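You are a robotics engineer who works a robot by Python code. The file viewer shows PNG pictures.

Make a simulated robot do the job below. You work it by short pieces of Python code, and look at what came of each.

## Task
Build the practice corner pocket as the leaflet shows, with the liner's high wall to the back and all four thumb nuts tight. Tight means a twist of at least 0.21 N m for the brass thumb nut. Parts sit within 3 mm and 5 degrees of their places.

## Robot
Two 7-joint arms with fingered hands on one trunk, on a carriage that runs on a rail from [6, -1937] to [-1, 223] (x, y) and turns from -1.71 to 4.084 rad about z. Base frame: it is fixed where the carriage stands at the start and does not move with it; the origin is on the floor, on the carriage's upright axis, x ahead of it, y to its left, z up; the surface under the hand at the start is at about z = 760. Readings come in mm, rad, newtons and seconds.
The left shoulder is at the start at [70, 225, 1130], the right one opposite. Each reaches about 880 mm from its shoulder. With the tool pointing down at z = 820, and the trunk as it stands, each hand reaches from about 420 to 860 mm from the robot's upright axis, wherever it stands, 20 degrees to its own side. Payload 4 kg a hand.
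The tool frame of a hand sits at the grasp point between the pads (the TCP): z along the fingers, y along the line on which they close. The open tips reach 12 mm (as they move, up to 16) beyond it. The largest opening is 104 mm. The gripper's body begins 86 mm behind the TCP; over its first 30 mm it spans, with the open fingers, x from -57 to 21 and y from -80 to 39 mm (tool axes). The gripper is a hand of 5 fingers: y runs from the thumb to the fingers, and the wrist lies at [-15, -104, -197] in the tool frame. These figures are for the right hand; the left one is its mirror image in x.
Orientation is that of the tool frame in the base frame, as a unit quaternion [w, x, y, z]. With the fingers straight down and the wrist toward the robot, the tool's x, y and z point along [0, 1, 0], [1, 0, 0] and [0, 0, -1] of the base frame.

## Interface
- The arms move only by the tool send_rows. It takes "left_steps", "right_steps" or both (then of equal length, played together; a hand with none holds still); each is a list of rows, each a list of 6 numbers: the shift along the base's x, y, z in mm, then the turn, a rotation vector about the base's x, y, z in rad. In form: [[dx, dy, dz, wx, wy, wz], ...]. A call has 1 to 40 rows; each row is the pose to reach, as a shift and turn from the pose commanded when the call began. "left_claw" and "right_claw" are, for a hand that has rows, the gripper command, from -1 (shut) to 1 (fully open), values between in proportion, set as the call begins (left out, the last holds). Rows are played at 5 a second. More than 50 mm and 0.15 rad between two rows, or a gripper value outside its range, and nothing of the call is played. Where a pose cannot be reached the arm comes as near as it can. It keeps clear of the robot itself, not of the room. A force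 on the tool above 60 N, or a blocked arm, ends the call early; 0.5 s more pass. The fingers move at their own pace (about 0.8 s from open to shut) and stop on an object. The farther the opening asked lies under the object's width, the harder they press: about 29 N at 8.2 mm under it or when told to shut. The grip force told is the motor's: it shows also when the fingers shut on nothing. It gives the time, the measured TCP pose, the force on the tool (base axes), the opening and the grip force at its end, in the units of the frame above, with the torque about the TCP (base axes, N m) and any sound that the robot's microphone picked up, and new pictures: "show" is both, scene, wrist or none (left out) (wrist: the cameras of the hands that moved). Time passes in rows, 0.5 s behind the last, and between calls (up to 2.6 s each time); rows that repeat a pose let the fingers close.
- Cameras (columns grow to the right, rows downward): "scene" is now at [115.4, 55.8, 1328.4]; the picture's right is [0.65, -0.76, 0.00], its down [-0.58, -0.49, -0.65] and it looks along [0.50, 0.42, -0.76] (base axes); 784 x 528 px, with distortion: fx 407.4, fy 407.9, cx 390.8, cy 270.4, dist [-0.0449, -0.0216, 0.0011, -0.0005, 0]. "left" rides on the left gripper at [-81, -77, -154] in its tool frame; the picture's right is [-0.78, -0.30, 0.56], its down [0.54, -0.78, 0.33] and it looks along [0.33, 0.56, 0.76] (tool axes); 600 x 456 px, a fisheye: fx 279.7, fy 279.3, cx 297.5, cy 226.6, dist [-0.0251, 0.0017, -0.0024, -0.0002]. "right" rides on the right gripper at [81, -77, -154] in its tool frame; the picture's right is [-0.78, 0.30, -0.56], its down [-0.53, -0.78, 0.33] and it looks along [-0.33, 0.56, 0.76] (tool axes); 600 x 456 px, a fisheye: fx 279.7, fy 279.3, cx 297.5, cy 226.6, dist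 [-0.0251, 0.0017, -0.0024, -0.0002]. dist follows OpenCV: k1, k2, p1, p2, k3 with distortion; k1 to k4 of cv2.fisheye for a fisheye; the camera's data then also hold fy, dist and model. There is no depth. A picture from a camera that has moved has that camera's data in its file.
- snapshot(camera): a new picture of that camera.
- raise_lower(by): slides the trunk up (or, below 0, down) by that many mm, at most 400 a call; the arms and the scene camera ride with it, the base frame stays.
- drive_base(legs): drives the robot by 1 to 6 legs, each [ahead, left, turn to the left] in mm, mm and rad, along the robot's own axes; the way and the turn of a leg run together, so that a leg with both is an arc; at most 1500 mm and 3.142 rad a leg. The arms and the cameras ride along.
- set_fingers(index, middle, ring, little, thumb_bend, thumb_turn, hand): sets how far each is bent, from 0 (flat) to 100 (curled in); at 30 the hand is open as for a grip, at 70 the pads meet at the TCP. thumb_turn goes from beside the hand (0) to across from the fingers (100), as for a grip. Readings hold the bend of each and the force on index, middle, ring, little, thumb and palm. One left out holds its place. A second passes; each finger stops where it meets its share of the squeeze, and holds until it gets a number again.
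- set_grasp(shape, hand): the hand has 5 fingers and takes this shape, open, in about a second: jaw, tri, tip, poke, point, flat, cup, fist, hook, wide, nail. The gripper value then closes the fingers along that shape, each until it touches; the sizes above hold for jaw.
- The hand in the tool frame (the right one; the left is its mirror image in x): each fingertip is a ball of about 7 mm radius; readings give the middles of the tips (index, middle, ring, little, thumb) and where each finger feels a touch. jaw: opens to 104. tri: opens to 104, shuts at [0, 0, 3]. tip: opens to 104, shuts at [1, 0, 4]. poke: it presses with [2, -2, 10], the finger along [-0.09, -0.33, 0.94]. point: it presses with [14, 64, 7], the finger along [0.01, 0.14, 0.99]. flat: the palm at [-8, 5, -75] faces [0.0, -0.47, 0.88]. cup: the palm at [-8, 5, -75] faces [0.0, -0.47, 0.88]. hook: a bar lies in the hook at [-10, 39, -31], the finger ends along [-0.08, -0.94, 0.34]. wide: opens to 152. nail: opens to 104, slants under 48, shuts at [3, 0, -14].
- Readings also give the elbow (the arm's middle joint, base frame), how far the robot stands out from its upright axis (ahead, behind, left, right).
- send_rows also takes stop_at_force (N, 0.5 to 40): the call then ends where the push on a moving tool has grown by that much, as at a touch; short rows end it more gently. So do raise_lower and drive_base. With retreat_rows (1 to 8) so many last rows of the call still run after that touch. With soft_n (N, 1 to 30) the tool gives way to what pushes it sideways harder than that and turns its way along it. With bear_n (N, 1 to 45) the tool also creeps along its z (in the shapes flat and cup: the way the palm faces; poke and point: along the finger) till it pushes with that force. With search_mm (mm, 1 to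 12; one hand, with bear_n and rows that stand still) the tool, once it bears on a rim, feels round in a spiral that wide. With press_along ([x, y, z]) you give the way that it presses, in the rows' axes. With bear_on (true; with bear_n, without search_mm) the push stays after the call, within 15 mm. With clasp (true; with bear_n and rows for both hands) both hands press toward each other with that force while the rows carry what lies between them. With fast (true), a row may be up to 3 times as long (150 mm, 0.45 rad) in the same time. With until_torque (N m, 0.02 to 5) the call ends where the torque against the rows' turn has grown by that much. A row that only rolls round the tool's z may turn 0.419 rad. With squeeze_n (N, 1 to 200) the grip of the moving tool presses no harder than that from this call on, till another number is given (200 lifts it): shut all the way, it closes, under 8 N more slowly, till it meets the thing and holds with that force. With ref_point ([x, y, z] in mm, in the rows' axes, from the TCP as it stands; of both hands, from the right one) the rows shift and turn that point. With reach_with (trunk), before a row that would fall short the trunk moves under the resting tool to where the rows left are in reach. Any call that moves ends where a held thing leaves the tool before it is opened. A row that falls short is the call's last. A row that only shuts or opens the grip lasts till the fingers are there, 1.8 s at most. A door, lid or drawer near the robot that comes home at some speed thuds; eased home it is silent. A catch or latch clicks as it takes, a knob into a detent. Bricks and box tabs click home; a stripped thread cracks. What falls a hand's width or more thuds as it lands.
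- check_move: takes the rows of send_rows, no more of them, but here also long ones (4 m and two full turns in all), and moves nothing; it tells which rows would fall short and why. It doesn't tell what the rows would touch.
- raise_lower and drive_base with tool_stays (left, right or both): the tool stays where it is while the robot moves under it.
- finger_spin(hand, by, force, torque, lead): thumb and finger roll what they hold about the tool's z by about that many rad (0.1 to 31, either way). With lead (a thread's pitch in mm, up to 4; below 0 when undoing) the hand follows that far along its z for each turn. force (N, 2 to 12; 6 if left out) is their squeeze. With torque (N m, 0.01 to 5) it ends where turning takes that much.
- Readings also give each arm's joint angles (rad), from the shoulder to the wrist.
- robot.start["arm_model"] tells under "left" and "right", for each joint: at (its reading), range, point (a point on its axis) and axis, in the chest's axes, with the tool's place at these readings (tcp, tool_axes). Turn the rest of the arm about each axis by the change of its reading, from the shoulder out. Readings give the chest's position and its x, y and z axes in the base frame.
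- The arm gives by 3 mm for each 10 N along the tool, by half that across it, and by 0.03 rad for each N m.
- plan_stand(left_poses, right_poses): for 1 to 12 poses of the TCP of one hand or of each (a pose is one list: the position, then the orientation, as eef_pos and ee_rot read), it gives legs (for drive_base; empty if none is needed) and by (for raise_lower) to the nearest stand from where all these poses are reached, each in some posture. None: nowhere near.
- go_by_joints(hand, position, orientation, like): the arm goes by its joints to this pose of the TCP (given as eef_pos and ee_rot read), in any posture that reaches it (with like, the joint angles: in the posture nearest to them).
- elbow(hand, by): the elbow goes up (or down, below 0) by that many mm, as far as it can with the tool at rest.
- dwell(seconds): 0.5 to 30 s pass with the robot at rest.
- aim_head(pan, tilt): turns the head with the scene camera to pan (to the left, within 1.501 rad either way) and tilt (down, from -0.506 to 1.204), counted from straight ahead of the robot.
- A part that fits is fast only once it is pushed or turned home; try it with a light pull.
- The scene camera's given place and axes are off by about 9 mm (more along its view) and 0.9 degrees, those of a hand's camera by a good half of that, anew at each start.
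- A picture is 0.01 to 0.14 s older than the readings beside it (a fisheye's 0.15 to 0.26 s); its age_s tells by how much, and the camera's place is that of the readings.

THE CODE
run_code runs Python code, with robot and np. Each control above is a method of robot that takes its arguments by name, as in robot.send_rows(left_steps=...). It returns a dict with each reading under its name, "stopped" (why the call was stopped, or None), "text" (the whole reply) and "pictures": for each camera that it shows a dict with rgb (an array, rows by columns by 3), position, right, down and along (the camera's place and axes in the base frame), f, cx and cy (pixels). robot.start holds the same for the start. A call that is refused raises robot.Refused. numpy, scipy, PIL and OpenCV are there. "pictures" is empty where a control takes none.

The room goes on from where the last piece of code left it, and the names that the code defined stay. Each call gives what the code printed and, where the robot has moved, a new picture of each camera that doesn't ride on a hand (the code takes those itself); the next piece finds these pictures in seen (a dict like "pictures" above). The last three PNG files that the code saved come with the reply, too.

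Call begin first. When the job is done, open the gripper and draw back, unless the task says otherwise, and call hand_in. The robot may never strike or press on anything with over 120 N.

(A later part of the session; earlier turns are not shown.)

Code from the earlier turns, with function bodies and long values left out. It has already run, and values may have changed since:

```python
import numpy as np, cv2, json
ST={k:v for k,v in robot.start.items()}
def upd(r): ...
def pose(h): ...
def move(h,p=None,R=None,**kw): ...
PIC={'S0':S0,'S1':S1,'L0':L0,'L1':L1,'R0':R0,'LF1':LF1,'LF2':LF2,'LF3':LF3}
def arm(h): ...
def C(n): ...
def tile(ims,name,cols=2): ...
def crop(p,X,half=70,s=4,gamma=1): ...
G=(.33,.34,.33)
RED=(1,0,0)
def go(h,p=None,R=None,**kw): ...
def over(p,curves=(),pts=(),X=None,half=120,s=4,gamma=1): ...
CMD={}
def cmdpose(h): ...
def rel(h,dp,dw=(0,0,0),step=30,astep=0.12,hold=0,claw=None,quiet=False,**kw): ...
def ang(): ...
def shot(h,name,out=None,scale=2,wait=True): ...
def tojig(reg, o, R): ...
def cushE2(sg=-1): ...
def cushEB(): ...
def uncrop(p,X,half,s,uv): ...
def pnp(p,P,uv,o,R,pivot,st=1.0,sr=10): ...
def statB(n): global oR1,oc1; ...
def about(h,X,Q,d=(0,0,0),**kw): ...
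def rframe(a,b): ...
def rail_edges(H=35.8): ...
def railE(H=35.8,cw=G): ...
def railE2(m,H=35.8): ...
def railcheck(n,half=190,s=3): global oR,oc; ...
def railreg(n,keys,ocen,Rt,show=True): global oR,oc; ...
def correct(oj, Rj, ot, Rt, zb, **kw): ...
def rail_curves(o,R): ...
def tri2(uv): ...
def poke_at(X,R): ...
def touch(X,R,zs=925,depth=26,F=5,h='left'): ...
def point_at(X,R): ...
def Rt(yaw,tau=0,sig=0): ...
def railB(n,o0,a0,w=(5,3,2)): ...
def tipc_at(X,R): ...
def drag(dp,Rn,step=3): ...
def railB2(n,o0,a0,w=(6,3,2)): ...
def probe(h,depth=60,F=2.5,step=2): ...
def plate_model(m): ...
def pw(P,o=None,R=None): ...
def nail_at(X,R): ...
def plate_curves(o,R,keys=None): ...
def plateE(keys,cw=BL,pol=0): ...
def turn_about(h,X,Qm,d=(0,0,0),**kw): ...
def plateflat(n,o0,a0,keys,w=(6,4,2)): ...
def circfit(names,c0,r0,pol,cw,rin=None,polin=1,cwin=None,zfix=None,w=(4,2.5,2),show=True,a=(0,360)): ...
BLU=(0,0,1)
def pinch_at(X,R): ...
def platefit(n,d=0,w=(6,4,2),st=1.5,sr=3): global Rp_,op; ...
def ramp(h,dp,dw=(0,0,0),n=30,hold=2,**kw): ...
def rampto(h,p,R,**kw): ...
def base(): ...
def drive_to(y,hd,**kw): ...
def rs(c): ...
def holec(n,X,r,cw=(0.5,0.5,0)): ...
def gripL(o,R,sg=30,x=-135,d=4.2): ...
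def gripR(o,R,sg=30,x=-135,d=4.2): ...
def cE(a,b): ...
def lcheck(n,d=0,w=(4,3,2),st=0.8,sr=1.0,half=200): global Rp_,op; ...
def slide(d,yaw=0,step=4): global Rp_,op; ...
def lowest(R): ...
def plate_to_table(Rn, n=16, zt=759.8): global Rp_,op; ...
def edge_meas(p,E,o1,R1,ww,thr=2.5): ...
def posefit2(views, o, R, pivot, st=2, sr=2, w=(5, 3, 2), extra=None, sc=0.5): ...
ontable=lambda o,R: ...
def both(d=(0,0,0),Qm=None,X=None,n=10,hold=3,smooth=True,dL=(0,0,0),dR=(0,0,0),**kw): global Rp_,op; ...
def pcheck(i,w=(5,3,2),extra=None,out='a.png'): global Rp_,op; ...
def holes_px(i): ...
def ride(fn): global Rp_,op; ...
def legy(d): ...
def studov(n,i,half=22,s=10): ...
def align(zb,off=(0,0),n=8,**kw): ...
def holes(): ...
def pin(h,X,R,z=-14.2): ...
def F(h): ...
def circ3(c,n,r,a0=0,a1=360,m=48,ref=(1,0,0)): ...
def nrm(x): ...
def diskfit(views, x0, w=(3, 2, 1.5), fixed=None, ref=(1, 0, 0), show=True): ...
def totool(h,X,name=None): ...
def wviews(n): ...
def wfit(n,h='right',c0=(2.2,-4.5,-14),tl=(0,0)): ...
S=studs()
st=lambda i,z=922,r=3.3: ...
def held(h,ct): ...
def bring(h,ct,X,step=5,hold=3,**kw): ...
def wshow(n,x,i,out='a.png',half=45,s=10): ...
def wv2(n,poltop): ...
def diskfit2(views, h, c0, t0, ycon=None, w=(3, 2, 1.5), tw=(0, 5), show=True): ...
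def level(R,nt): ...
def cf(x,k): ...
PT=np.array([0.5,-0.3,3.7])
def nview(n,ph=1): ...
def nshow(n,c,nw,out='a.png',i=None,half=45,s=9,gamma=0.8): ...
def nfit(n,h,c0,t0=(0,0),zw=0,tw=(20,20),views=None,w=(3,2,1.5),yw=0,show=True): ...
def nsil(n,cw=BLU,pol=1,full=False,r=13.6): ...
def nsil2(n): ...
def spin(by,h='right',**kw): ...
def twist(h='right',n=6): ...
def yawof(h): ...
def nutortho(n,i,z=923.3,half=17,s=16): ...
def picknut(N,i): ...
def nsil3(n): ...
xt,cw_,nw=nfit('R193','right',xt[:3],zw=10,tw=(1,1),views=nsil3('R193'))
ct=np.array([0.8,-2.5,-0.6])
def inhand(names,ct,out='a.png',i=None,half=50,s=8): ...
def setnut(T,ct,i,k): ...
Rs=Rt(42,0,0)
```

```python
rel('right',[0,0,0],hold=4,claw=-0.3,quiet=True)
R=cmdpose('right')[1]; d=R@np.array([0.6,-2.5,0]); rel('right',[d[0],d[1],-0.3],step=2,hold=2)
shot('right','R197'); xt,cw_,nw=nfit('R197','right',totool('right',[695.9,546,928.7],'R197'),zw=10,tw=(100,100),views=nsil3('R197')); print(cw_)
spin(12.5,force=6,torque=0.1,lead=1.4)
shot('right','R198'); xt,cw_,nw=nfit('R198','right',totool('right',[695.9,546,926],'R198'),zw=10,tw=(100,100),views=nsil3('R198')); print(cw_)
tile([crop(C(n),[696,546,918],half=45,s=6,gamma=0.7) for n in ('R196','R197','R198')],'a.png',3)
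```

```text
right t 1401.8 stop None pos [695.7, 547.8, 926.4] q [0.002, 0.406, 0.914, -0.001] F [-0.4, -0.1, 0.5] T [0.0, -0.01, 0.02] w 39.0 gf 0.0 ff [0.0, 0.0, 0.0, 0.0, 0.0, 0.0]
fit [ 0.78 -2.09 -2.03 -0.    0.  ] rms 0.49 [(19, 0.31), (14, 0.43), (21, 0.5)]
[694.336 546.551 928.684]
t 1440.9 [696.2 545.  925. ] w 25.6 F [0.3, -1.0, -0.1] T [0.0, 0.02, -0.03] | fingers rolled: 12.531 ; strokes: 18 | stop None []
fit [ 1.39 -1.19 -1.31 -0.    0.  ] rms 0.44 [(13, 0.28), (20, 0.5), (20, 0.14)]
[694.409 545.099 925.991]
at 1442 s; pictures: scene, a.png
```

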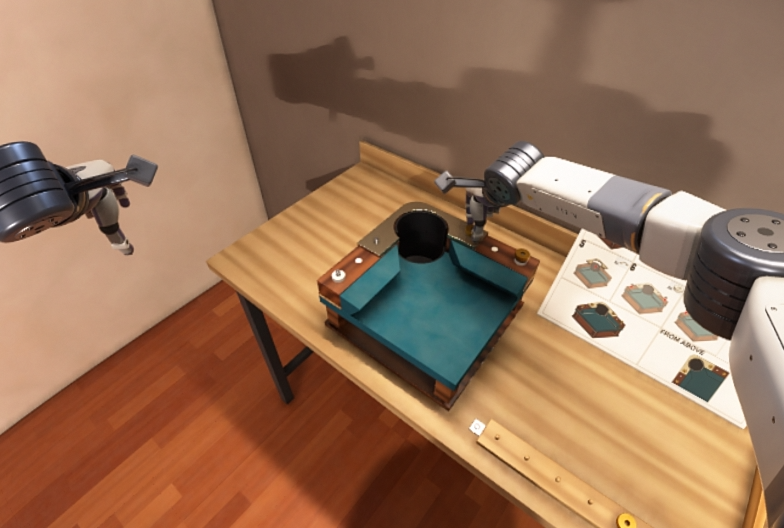

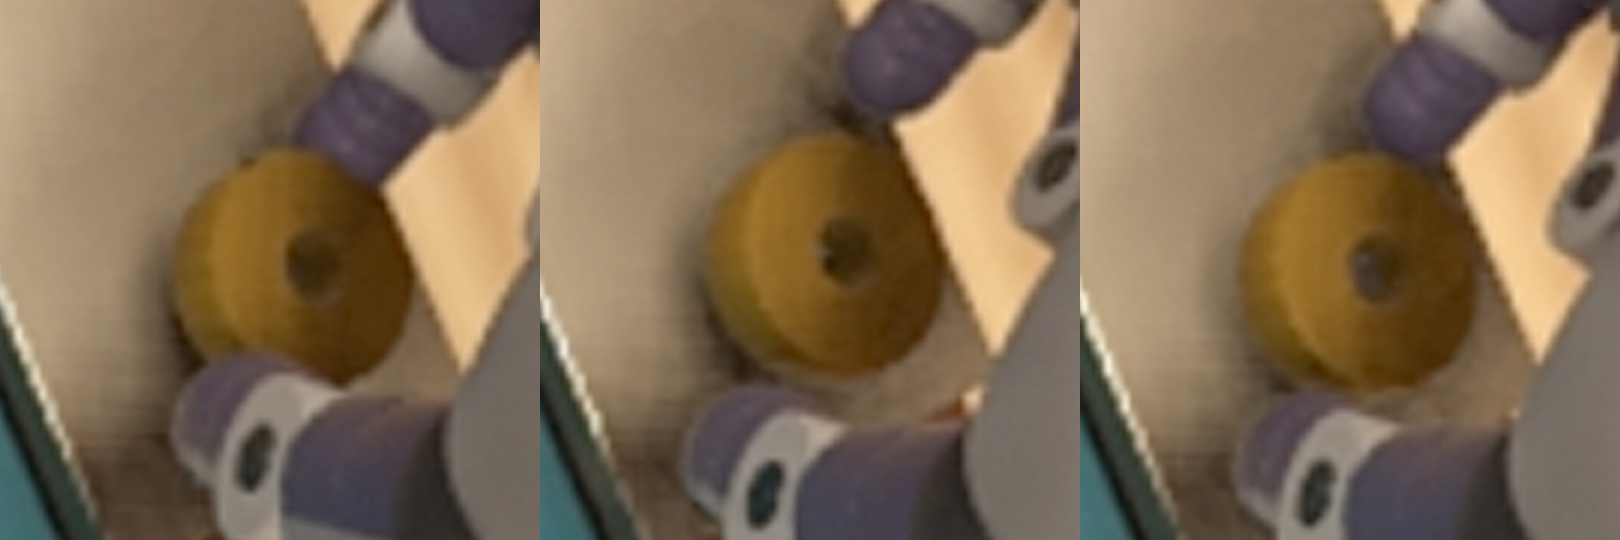

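```python
r=spin(13,force=7,torque=0.08,lead=1.2)
shot('right','R199'); xt,cw_,nw=nfit('R199','right',totool('right',[695.9,546,923.3],'R199'),zw=10,tw=(100,100),views=nsil3('R199')); print(cw_)
nshow('R199',cw_,nw,i=2)
```

```text
t 1466.3 [696.1 544.7 923.4] w 30.1 F [-0.5, 0.4, -0.3] T [0.02, -0.03, -0.01] | fingers rolled: 7.645 ; strokes: 11 ; stopped: the twist at the wrist rose to the torque asked for | stop the twist at the wrist rose to the torque asked for []
fit [ 1.06 -1.37 -0.22 -0.    0.  ] rms 0.36 [(20, 0.26), (19, 0.35), (21, 0.02)]
[694.8   545.474 923.29 ]
at 1467 s; pictures: scene, a.png
```

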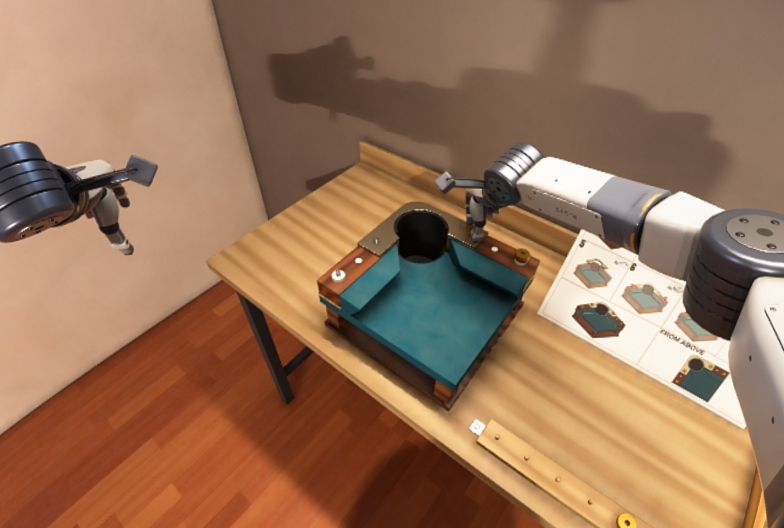

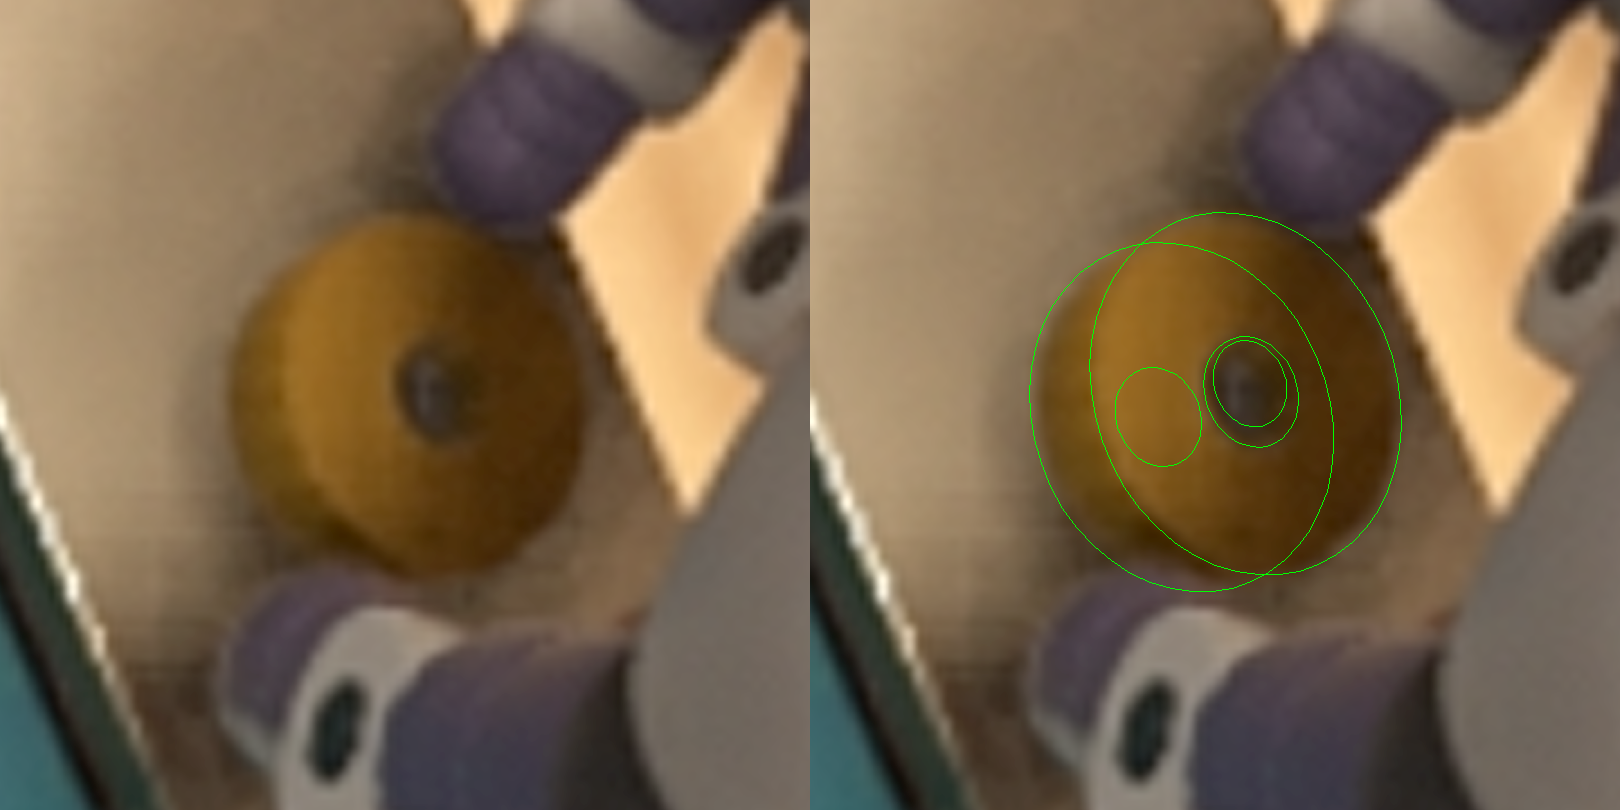

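```python
def snd(r): return [l for l in r['text'].split('\n') if 'sound' in l or 'crack' in l or 'click' in l]
def tighten(maxdeg=36,target=0.30,h='right'):
    r=rel(h,[0,0,0],hold=6,claw=-1,squeeze_n=200,quiet=True); y0=yawof(h)
    T,Fm=twist(n=2); print('grip',T.round(3),Fm.round(1),ST[h+'_finger forces'],ST[h+'_touch'][0],ST[h+'_touch'][4],y0)
    while y0-yawof(h)<maxdeg:
        a=0.08 if T[2]<0.15 else 0.05
        ck=robot.check_move(**{h+'_steps':[[0,0,0,0,0,-a]]})
        if 'every row' not in ck['text']: print(ck['text']); break
        r=rel(h,[0,0,0],[0,0,-a],astep=0.025,hold=1,quiet=True)
        T,Fm=twist(n=2)
        if T[2]>target-0.02: T,Fm=twist(n=5)
        print(yawof(h),r['stopped'],T.round(3),Fm.round(1),ST[h+'_finger forces'][0],ST[h+'_finger forces'][4],ST[h+'_touch'][0],ST[h+'_touch'][4],snd(r))
        if T[2]>target or ST[h+'_finger forces'][0]<10: break
    return T[2]
R=cmdpose('right')[1]; d=R@np.array([0.8,-1.0,0]); rel('right',[d[0],d[1],0.3],[0,0,0.1],astep=0.04,hold=2,claw=-0.3)
arm('right')
tq=tighten(34)
```

```text
right t 1468.0 stop None pos [693.7, 546.1, 923.8] q [0.0, 0.36, 0.933, 0.0] F [0.4, -0.4, -0.2] T [-0.01, 0.03, -0.01] w 38.0 gf 0.1 ff [0.1, 0.0, 0.0, 0.1, 0.1, 0.1]
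  elbow [502.3, 180.9, 1203.3] q [1.454, 0.311, -1.768, 0.906, -1.833, 0.73, -2.611] chest [-0.6, 215.0, 1242.2]
grip [ 0.025 -0.015  0.08 ] [-1.7 -1.   0.2] [25.9, 0.1, 0.0, 0.0, 27.7, 0.0] [0.4, 13.4, 3.2] [-0.4, -13.2, 2.9] 47.9
43.8 None [ 0.045 -0.005  0.2  ] [-1.4  0.7 -0. ] 27.7 27.2 [-0.2, 13.2, 2.9] [-0.3, -13.3, 3.9] []
40.7 None [ 0.005 -0.03   0.19 ] [0.3 0.2 0. ] 27.4 26.9 [-0.2, 13.8, 3.1] [1.9, -13.3, 3.0] []
37.9 None [0.03 0.   0.2 ] [ 0.1  0.5 -0.1] 27.5 27.1 [-0.6, 13.8, 3.4] [2.4, -13.2, 2.5] []
35.2 None [0.005 0.    0.205] [-0.4  0.5  0.2] 27.7 27.5 [-0.1, 13.6, 2.4] [1.4, -13.5, 3.5] []
32.4 None [0.015 0.01  0.215] [-0.4  0.2 -0.2] 28.0 27.8 [0.2, 14.1, 2.7] [1.1, -13.1, 3.0] []
29.2 None [0.01  0.005 0.275] [-0.3 -0.3  0.1] 27.9 28.3 [0.1, 14.2, 2.7] [1.3, -13.6, 3.8] []
26.0 stopped in row 3 (right hand): the held thing left the tool; the commanded pose is now the measured one [ 0.005 -0.03   0.01 ] [ 9.4  9.4 -3.4] 23.9 0.1 [2.8, 8.9, -1.0] None []
21.6 None [0.01 0.   0.03] [ 9.5 10.1 -2.7] 24.2 0.0 [1.9, 7.5, -1.0] None []
16.7 None [0.03  0.005 0.035] [10.8 11.  -2.6] 25.6 0.1 [1.9, 8.5, -1.2] None []
12.3 None [ 0.025 -0.01   0.06 ] [11.1 11.6 -2.9] 26.5 0.1 [1.6, 8.1, -0.9] None []
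at 1494 s; pictures: scene
```

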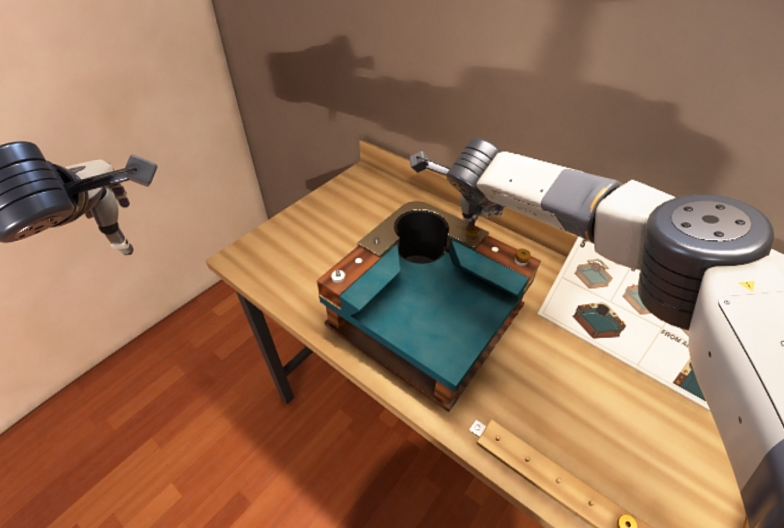

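```python
shot('right','R200',wait=False); print(pose('right')[0],ST['right_fingertips'],ST['right_touch'],ST['right_grip_width'],ST['right_bend'])
CMD['right']=pose('right')
rel('right',[0,0,0],hold=5,claw=-0.1)
shot('right','R201'); print(ST['right_fingertips'],ST['right_touch'])
tile([crop(C(n),[696,546,918],half=66,s=6,gamma=0.7) for n in ('R200','R201')],'a.png',2)
```

```text
[700.1 553.4 924.7] [[1.0, 7.9, 1.5], [-7.4, -3.1, -59.3], [-25.2, -4.2, -66.4], [-36.9, -5.3, -70.7], [10.8, 13.7, -7.7]] [[1.6, 8.1, -0.9], None, None, None, None] 8.2 [70.0, 100.0, 100.0, 100.0, 80.0, 99.0]
right t 1498.9 stop None pos [697.0, 551.5, 928.0] q [0.002, 0.627, 0.779, 0.006] F [0.1, -0.2, 0.0] T [0.02, 0.0, -0.01] w 47.2 gf 0.1 ff [0.0, 0.0, 0.0, 0.0, 0.0, 0.1]
[[0.3, 29.6, 4.0], [-8.1, -3.7, -47.2], [-24.6, -6.9, -56.8], [-36.4, -9.1, -62.1], [0.7, -32.4, 2.8]] [[1.6, 8.1, -0.9], None, None, None, None]
at 1500 s; pictures: scene, a.png
```

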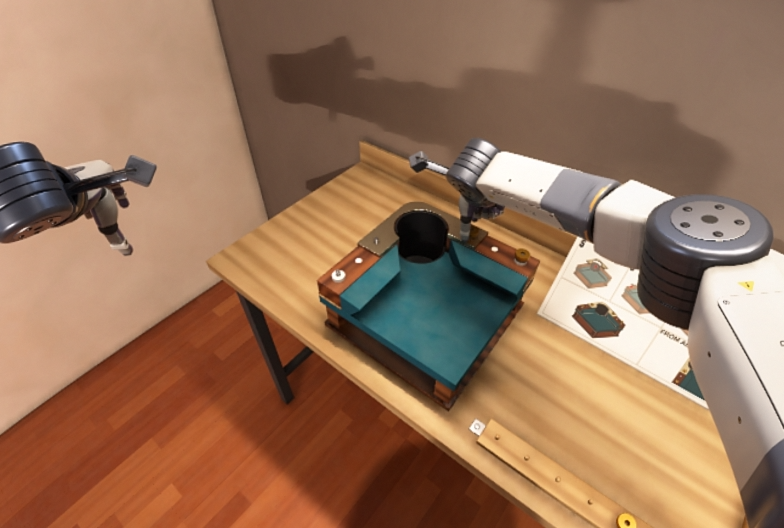

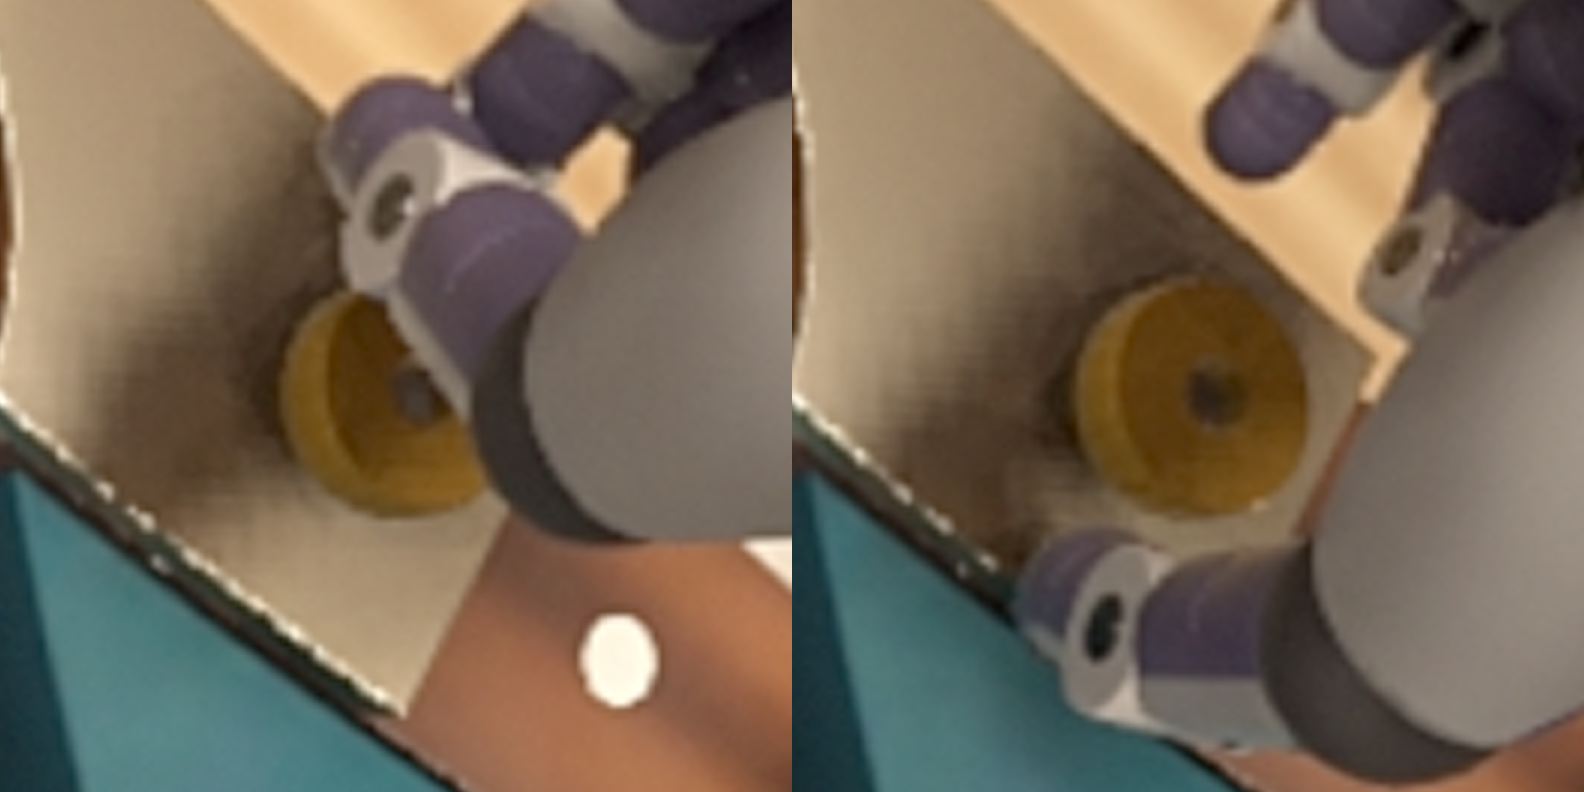

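```python
def tighten(maxdeg=36,target=0.30,h='right',sq=200):
    r=rel(h,[0,0,0],hold=6,claw=-1,squeeze_n=sq,quiet=True); y0=yawof(h)
    T,Fm=twist(n=2); print('grip',T.round(3),Fm.round(1),ST[h+'_finger forces'],ST[h+'_touch'][0],ST[h+'_touch'][4],y0,pose(h)[0]); hist=[]
    while y0-yawof(h)<maxdeg:
        a=0.06 if T[2]<0.15 else 0.035
        ck=robot.check_move(**{h+'_steps':[[0,0,0,0,0,-a]]})
        if 'every row' not in ck['text']: print(ck['text']); break
        r=rel(h,[0,0,0],[0,0,-a],astep=0.02,hold=1,quiet=True)
        ff=ST[h+'_finger forces']
        if r['stopped'] or min(ff[0],ff[4])<5:
            print('SLIP',r['stopped'],ff); CMD[h]=pose(h); rel(h,[0,0,0],hold=4,claw=-0.1); break
        T,Fm=twist(n=3); hist.append(T[2])
        print(yawof(h),T.round(3),Fm.round(1),ff[0],ff[4],ST[h+'_touch'][0],ST[h+'_touch'][4],'tips',ST[h+'_fingertips'][0],ST[h+'_fingertips'][4],snd(r))
        if len(hist)>=2 and min(hist[-2:])>target: break
    return hist
def centre(i,yaw,k,z=922.7,views=None):
    Rr=Rt(yaw,0,0); X=np.array([S[i][0],S[i][1],z])
    go('right',X+[0,0,2],Rr,step=4,astep=0.08,hold=1,quiet=True); move('right',X,Rr,step=2,hold=2,quiet=True)
    for it in range(3):
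        n='R%d'%k; shot('right',n)
        xt,cw_,nw=nfit(n,'right',totool('right',[S[i][0],S[i][1],923.3],n),zw=10,tw=(100,100),views=(views or nsil3)(n),show=False); print('nut in tool',xt[:3].round(2),cw_.round(1),ST['right_force'])
        e=xt[:3]-[0.3,-0.3,z-923.3]
        if np.linalg.norm(e[:2])<0.9 and abs(e[2])<0.7: break
        if it<2: rel('right',PIC[n]['tcp'][1]@e*0.7,step=2,hold=2,quiet=True)
    nshow(n,cw_,nw)
centre(2,45,202)
hist=tighten(30,target=0.28)
```

```text
elbow [498.7, 176.1, 1205.6] q [1.466, 0.312, -1.791, 0.934, -1.881, 0.75, -2.508] chest [-2.0, 215.6, 1242.0]
nut in tool [ 0.61  2.6  -1.87] [695.5 545.3 923.3] [-0.2, -0.3, -0.2]
nut in tool [-0.33  0.66 -0.23] [696.4 545.2 923.3] [0.3, -0.2, -0.1]
nut in tool [0.58 1.   0.19] [695.6 545.8 923.3] [0.0, -1.3, -0.8]
grip [ 0.02  -0.025 -0.035] [-0.2 -0.8  0. ] [26.4, 0.1, 0.1, 0.1, 27.2, 0.0] [1.3, 13.9, 3.9] [-0.3, -12.3, 2.9] 45.0 [694.9 544.4 923.2]
41.7 [-0.003 -0.017  0.073] [-2.  -2.1 -0.2] 25.5 28.1 [-0.4, 13.0, 4.2] [-0.1, -13.3, 2.9] tips [-0.1, 17.1, 4.3] [-1.0, -17.9, 2.5] []
38.4 [ 0.007 -0.003  0.163] [-1.6 -0.1  0.1] 27.6 27.9 [0.1, 13.6, 4.2] [-0.2, -12.4, 2.5] tips [0.9, 17.6, 4.0] [-1.0, -17.9, 2.5] []
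36.8 [ 0.017 -0.017  0.213] [-0.   0.1 -0.1] 28.5 28.3 [0.2, 12.6, 4.1] [0.0, -13.2, 3.3] tips [0.9, 17.6, 4.0] [0.5, -16.8, 3.0] []
34.8 [-0.007 -0.023  0.27 ] [-0.4 -0.8  0. ] 28.0 29.1 [0.4, 13.3, 3.8] [0.6, -13.4, 2.6] tips [0.8, 17.3, 4.1] [0.5, -16.8, 3.0] []
32.8 [ 0.03  -0.027  0.273] [ 1.2 -2.3  0.2] 28.7 28.6 [0.0, 12.7, 4.2] [1.7, -13.0, 2.7] tips [0.2, 17.5, 4.0] [1.1, -16.8, 3.8] []
30.7 [ 0.007 -0.007  0.267] [-1.4 -3.  -0.1] 26.7 29.5 [-0.2, 13.0, 3.8] [1.7, -13.3, 2.1] tips [0.6, 16.2, 4.3] [1.2, -18.8, 2.6] []
28.5 [0.01  0.017 0.29 ] [-1.5 -2.7 -0.1] 27.2 29.9 [0.2, 13.0, 4.5] [0.8, -13.2, 3.4] tips [0.0, 16.3, 3.4] [-0.4, -17.8, 3.6] []
26.9 [ 0.    -0.01   0.293] [-2.1 -1.7  0. ] 27.3 29.7 [-0.4, 13.2, 3.3] [0.5, -13.4, 3.2] tips [-0.2, 17.8, 4.0] [1.8, -18.7, 3.5] []
at 1528 s; pictures: scene, a.png
```

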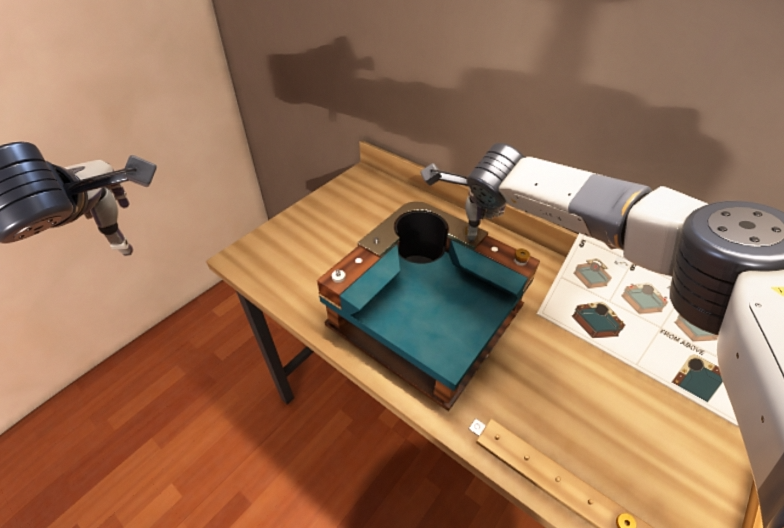

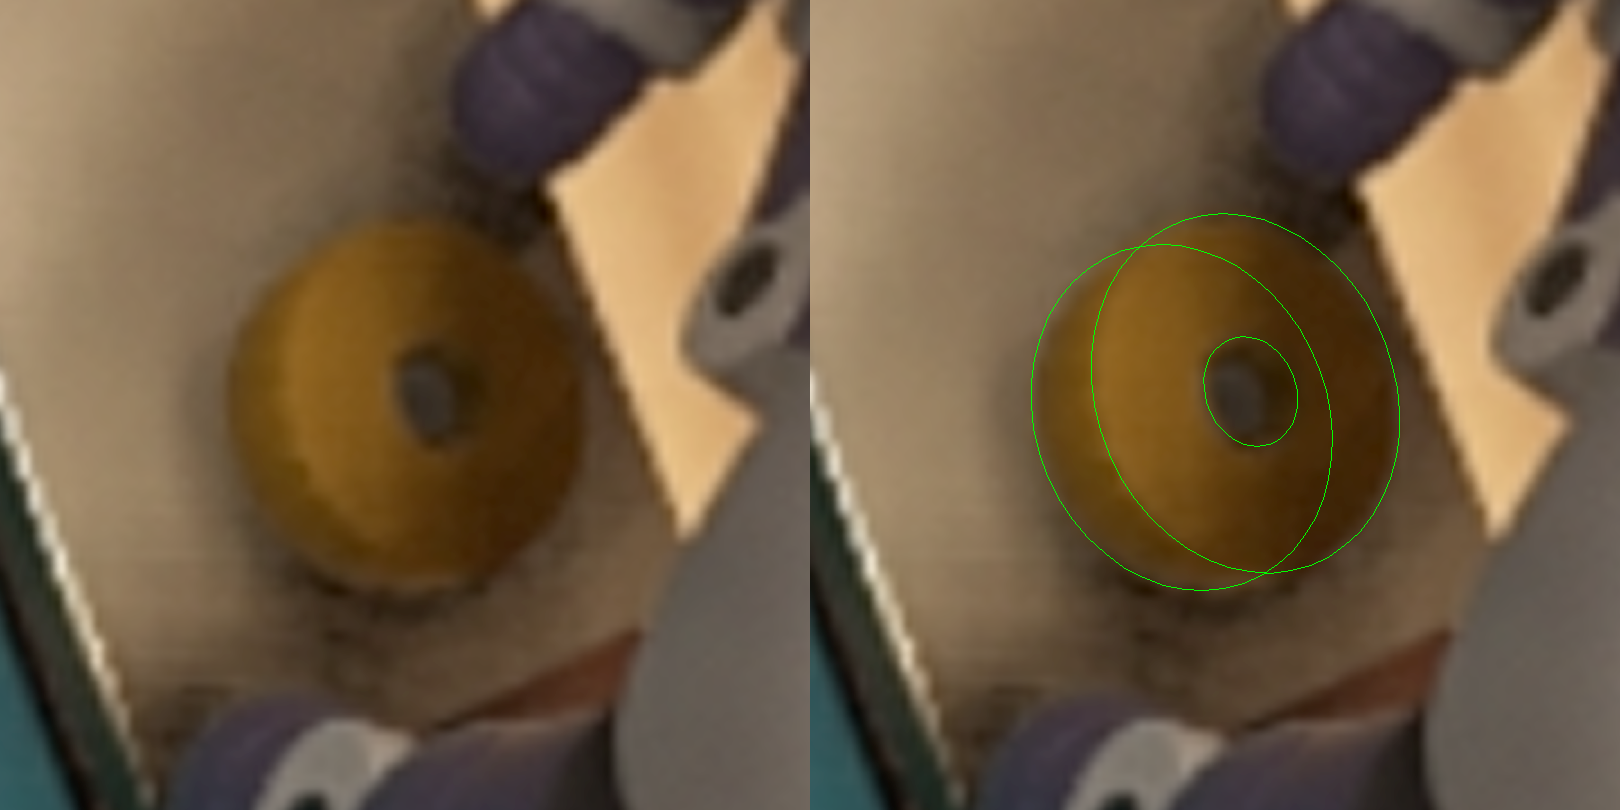

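```python
rel('right',[0,0,0],hold=5,claw=-0.1)
rel('right',[0,0,35],step=8,hold=0,quiet=True)
go('right',[660,480,975],Rt(15,0,0),step=25,hold=1,quiet=True)
shot('right','R203')
go('right',[580,330,970],Rt(-10,0,0),step=40,quiet=True)
go('right',[480,200,915],Rt(-30,0,0),step=40,quiet=True)
Rn=Rt(-42,0,0); N3=np.array([430.2,89.5,785.5])
go('right',N3+[0,0,50]-Rn@PT,Rn,step=30,quiet=True)
go('right',N3+[0,0,14]-Rn@PT,Rn,step=12,hold=2)
shot('right','R204')
xt,cw_,nw=nfit('R204','right',totool('right',N3,'R204'),zw=10,tw=(100,100),views=nsil('R204')); print(cw_,ST['right_fingertips'],ST['right_grip_width'])
tile([crop(C('R203'),[696,546,918],half=45,s=9,gamma=0.7),over(C('R204'),[circ3(cw_,nw,13.6)[0],circ3(cw_-8.7*nw,nw,13.6)[0]],X=cw_,half=45,s=9)],'a.png')
```

```text
right t 1530.2 stop None pos [696.2, 545.2, 922.8] q [-0.001, 0.527, 0.85, 0.001] F [0.4, 0.2, -0.1] T [-0.01, 0.02, 0.02] w 47.1 gf 0.1 ff [0.0, 0.0, 0.1, 0.0, 0.0, 0.0]
  elbow [514.7, 129.9, 1249.9] q [1.621, 0.454, -1.868, 1.365, -2.131, 1.162, -1.686] chest [-1.8, 215.7, 1242.9]
  elbow [520.3, 28.1, 1260.2] q [1.655, 0.757, -1.906, 1.955, -2.204, 1.571, -1.091] chest [-1.8, 215.0, 1242.9]
  elbow [503.8, -35.6, 1218.6] q [1.492, 0.951, -2.018, 2.335, -2.309, 1.801, -0.548] chest [-1.1, 214.6, 1245.4]
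  elbow [472.6, -107.9, 1193.0] q [1.288, 1.145, -2.208, 2.407, -2.566, 1.733, -0.286] chest [-1.5, 215.4, 1243.3]
right t 1539.4 stop None pos [431.8, 90.2, 802.3] q [-0.001, 0.915, 0.403, -0.002] F [0.0, -0.1, 0.3] T [0.02, -0.01, -0.01] w 47.1 gf 0.2 ff [0.0, 0.1, 0.1, 0.0, 0.0, 0.0]
  elbow [476.0, -87.0, 1168.1] q [1.21, 1.086, -2.222, 2.313, -2.613, 1.679, -0.246] chest [-1.3, 215.7, 1243.3]
fit [-0.29 -0.21 17.05 -0.   -0.  ] rms 0.36 [(17, 0.09), (20, 0.08)]
[430.979  89.682 785.492] [[0.1, 30.9, 3.7], [-8.5, -4.0, -47.3], [-25.0, -6.5, -56.1], [-36.1, -8.6, -62.1], [0.2, -30.6, 2.9]] 47.1
at 1540 s; pictures: scene, a.png
```

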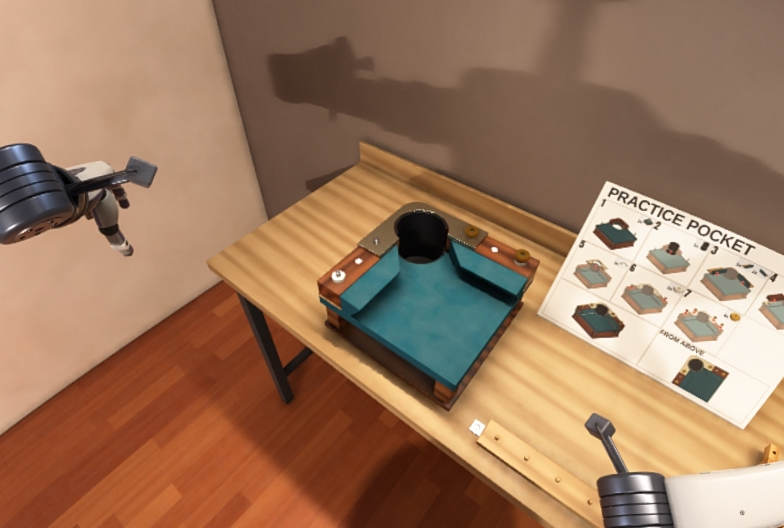

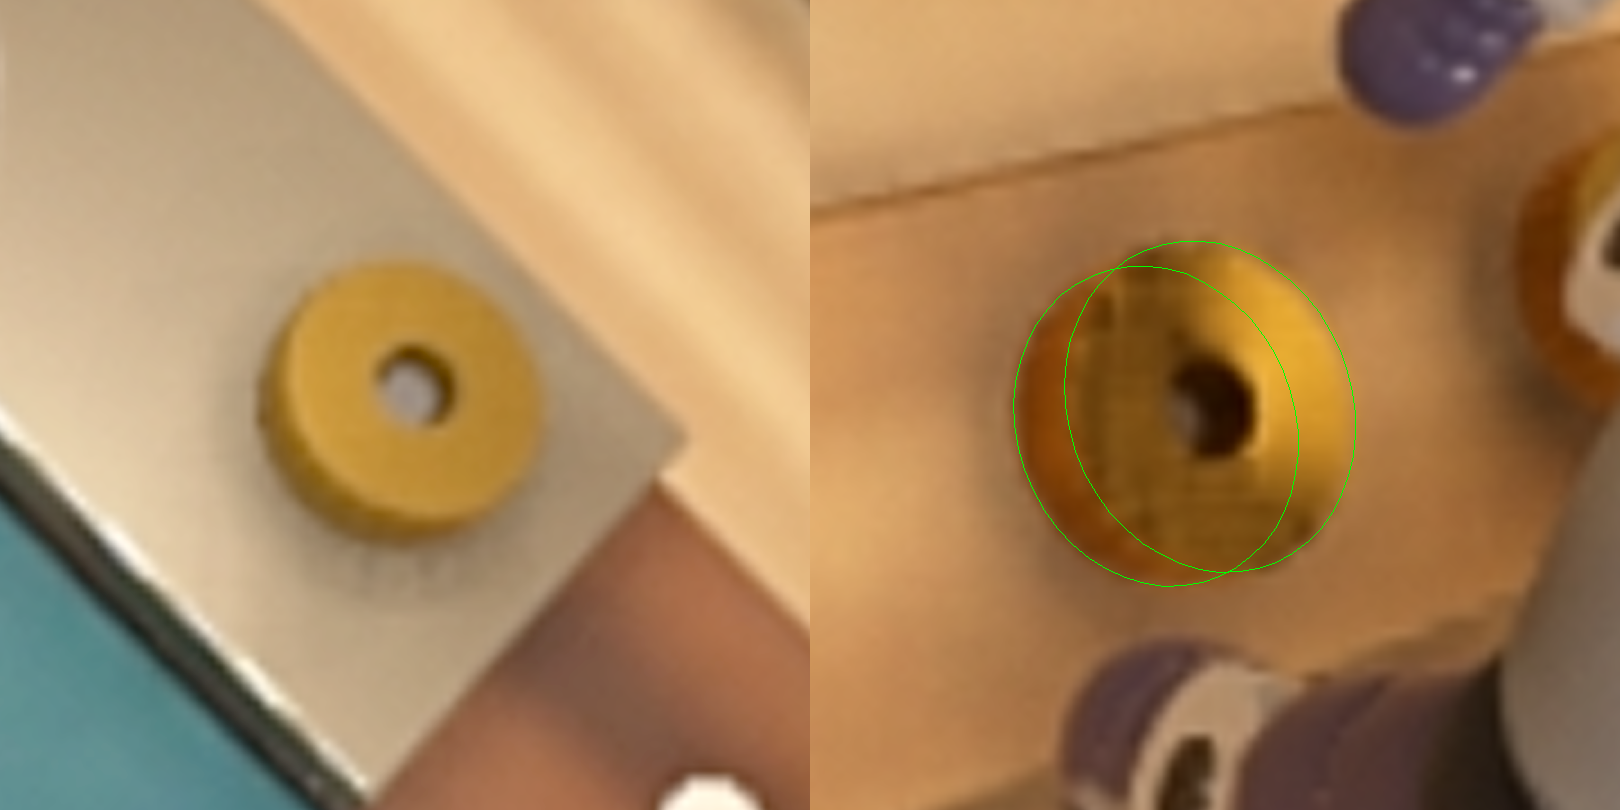

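```python
xt=picknut(np.array([430.5,89.6,785.5]),205)
xt,cw_,nw=nfit('R206','right',xt[:3],zw=10,tw=(1,1),views=nsil3('R206')); print(xt.round(3),ST['right_finger forces'],ST['right_touch'])
```

```text
fit [ 0.37 -0.32  0.2  -0.    0.  ] rms 0.25 [(20, 0.2), (20, 0.18)]
nut in tool [ 0.37 -0.32  0.2 ] [430.6  89.2 785.5]
right t 1545.4 stop None pos [430.0, 89.1, 785.5] q [-0.002, 0.915, 0.403, -0.003] F [0.8, 0.0, -0.6] T [0.0, 0.02, 0.0] w 26.1 gf 6.3 ff [4.9, 0.0, 0.0, 0.1, 4.9, 0.0]
  >> right_touch: [[-1.4, 14.5, 3.4], -, -, -, [1.5, -14.4, 3.3]]
right t 1547.6 stop None pos [430.1, 87.9, 817.8] q [-0.002, 0.915, 0.403, -0.003] F [-0.5, 0.3, -1.2] T [0.04, 0.0, -0.03] w 26.1 gf 6.7 ff [4.9, 0.1, 0.1, 0.0, 5.0, 0.0]
  >> right_touch: [[-1.5, 13.8, 4.0], -, -, -, [2.4, -14.0, 2.9]]
fit [ 0.04 -2.83  0.2  -0.04 -0.8 ] rms 0.36 [(16, 0.09), (19, 0.03)]
[ 0.04 -2.83  0.2  -0.04 -0.8 ] [[0.4, 19.7, 3.9], [-7.7, -3.6, -58.5], [-25.7, -5.3, -64.1], [-37.1, -6.3, -70.3], [0.1, -19.4, 3.1]]
fit [-0.19  0.48  0.2  -0.09  0.03] rms 0.44 [(11, 0.44), (20, 0.15), (24, -0.33)]
[-0.191  0.478  0.203 -0.094  0.028] [5.0, 0.0, 0.0, 0.1, 4.9, 0.0] [[-1.1, 13.5, 4.1], None, None, None, [2.0, -14.0, 3.2]]
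at 1548 s; pictures: scene, a.png
```

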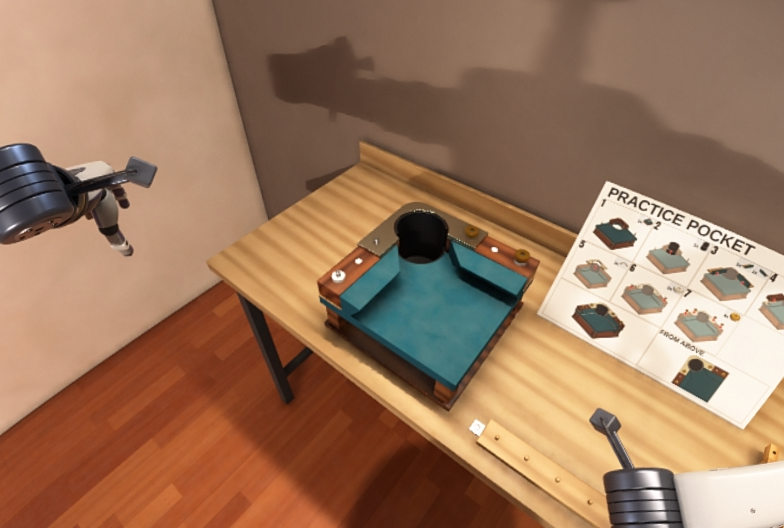

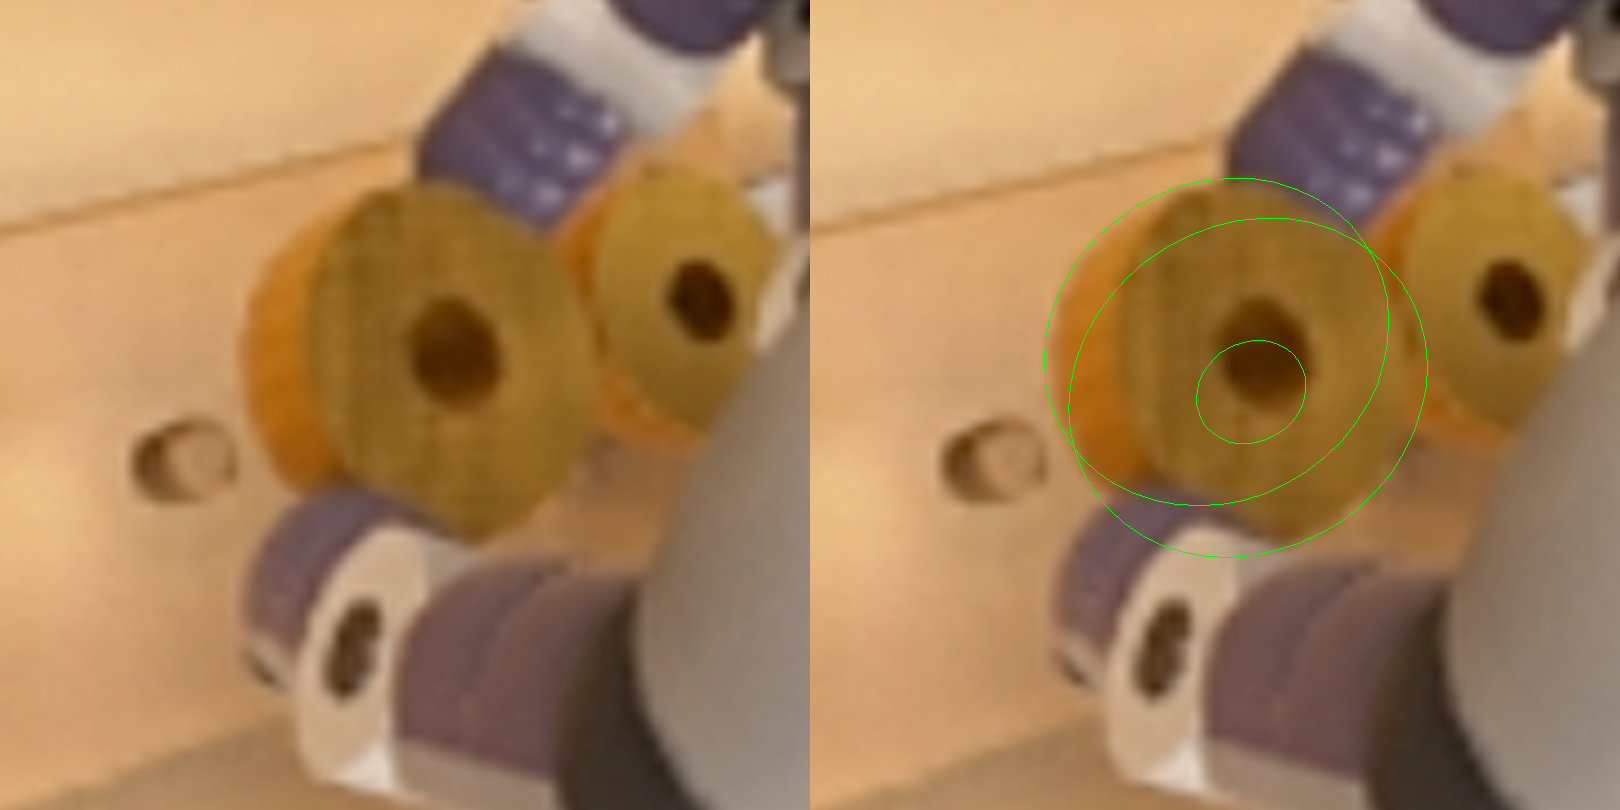

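```python
ct=np.array([0,0.3,0.1])
go('right',[470,180,900],None,step=25,quiet=True)
go('right',[560,340,970],Rt(-5,0,0),step=25,quiet=True)
go('right',[540,580,960],Rt(40,0,0),step=25,hold=1,quiet=True)
shot('right','R207')
xt,cw_,nw=nfit('R207','right',ct,zw=10,tw=(1,1),views=nsil3('R207')); print(xt.round(3))
ct=xt[:3].copy()
Rs=Rt(58,0,0)
go('right',np.array([562,662,955])-Rs@ct,Rs,step=20,hold=2)
shot('right','R208'); print(ST['right_touch'],ST['right_finger forces'])
inhand(['R207','R208'],ct,i=1,half=56,s=7)
```

```text
elbow [506.6, -36.5, 1207.0] q [1.452, 0.949, -1.993, 2.316, -2.208, 1.852, -0.358] chest [-0.5, 214.7, 1242.4]
  elbow [520.0, 34.0, 1257.4] q [1.651, 0.74, -1.915, 2.004, -2.236, 1.553, -1.11] chest [-0.4, 214.8, 1244.6]
  elbow [498.6, 196.5, 1241.1] q [1.581, 0.262, -1.852, 1.412, -2.162, 1.031, -1.848] chest [-1.4, 213.9, 1244.4]
fit [-0.07  0.18  0.1  -0.04 -0.01] rms 0.25 [(20, 0.08), (20, 0.11), (24, -0.12)]
[-0.072  0.184  0.104 -0.044 -0.011]
right t 1556.7 stop None pos [561.7, 661.4, 954.5] q [0.001, 0.276, 0.961, 0.002] F [-0.4, 0.0, 0.1] T [-0.03, 0.01, -0.01] w 25.4 gf 6.0 ff [4.3, 0.0, 0.0, 0.0, 4.3, 0.1]
  >> right_touch: [[-1.2, 14.1, 4.0], -, -, -, [1.6, -14.2, 3.2]]
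  elbow [464.9, 256.0, 1218.1] q [1.503, 0.059, -1.78, 0.935, -1.878, 0.798, -2.501] chest [-1.4, 214.0, 1244.4]
[[-1.3, 14.0, 4.2], None, None, None, [2.2, -13.9, 3.5]] [4.2, 0.0, 0.0, 0.0, 4.3, 0.1]
at 1557 s; pictures: scene, a.png
```

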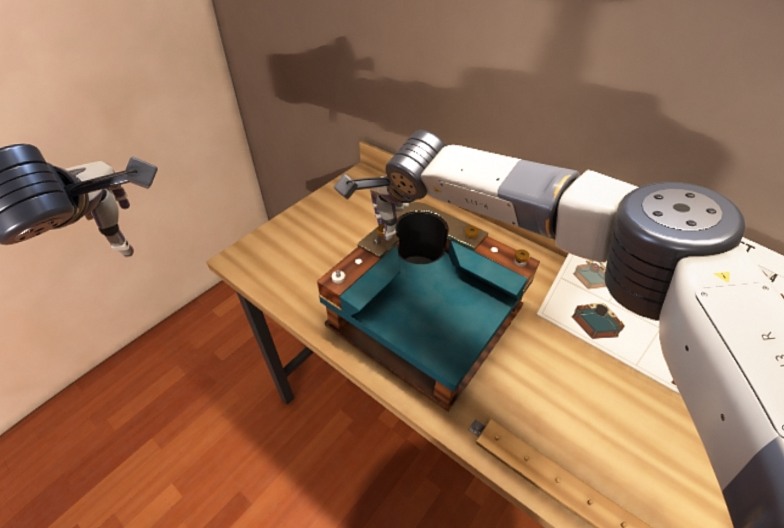

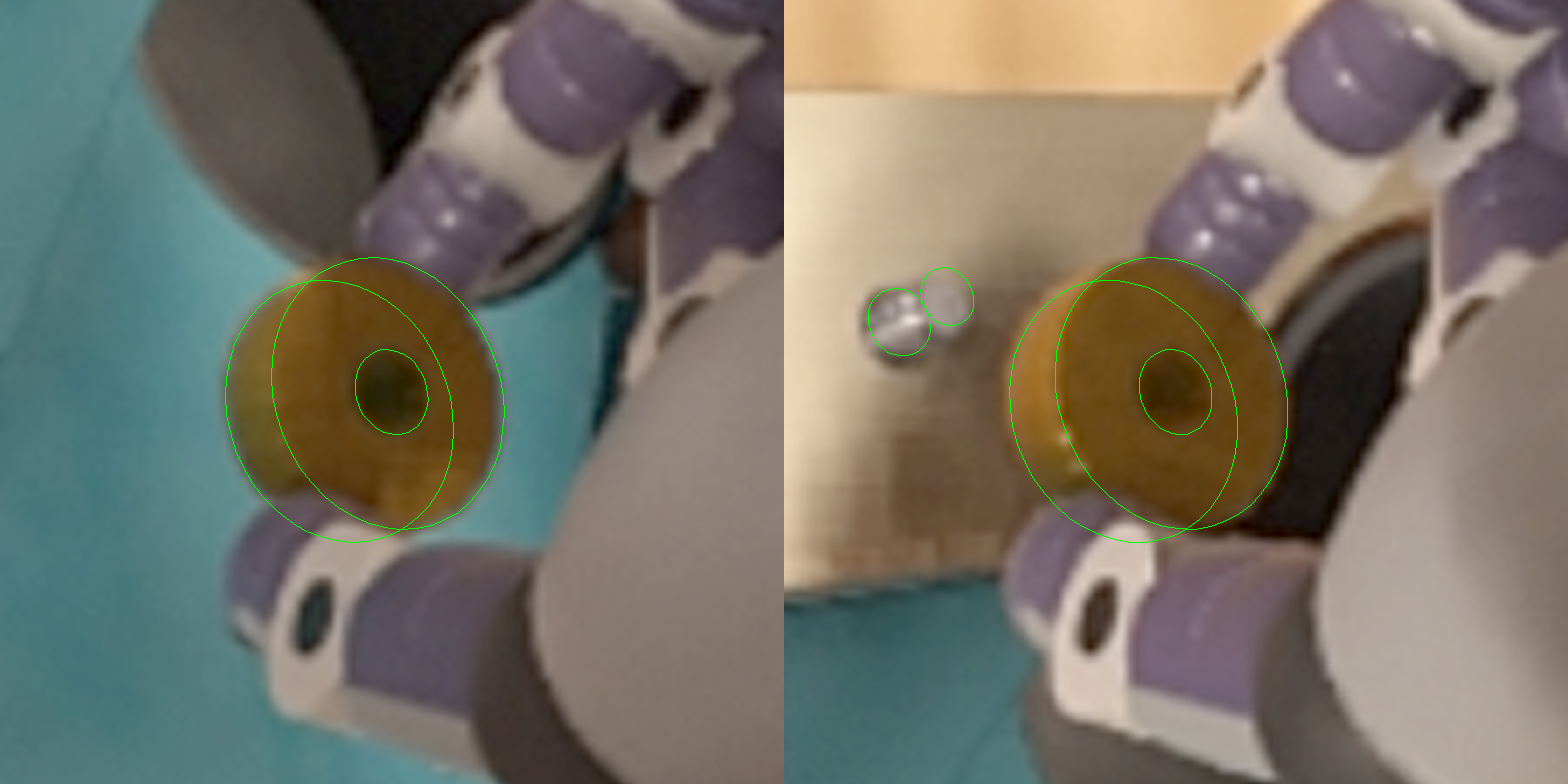

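```python
xt,cw_,nw=nfit('R208','right',ct,zw=10,tw=(1,10),views=[('R208',(-8.7,13.6,60,150,20),1,BLU),('R208',(0,4.1,0,360,24),1,G),('R208',(0,13.1,50,130,20),1,RED)]); print(xt.round(3))
ctb=np.array([0.6,0.2,0.1])
setnut([557.3,679.4],ctb,1,209)
```

```text
fit [-0.23  0.8   0.11  0.12  0.05] rms 0.59 [(20, 0.26), (24, 0.23), (20, 0.06)]
[-0.234  0.797  0.109  0.124  0.053]
[556.9 680.2 938.6] [557.4 681.2 939.2]
right t 1564.6 stop stopped in row 15 (right hand): the force on the tool changed by as much as was asked; the commanded pose now lies on the row's line, as far along as the tool got pos [557.9, 678.9, 928.4] q [0.001, 0.276, 0.961, 0.001] F [-0.6, 0.2, 0.3] T [0.0, 0.04, 0.04] w 26.0 gf 6.1 ff [5.1, 0.0, 0.1, 0.0, 5.1, 0.0]
  >> right_touch: [[-0.7, 12.6, 3.0], -, -, -, [1.6, -14.4, 2.7]] | stopped in row 15 (right hand): the force on the tool changed by as much as was asked; the commanded pose now lies on the row's line, as far along as the tool got
[557.5 679.4 928.3] [-0.03  0.02 -0.5 ]
[558.3 679.5 927.9]
at 1565 s; pictures: scene, a.png
```

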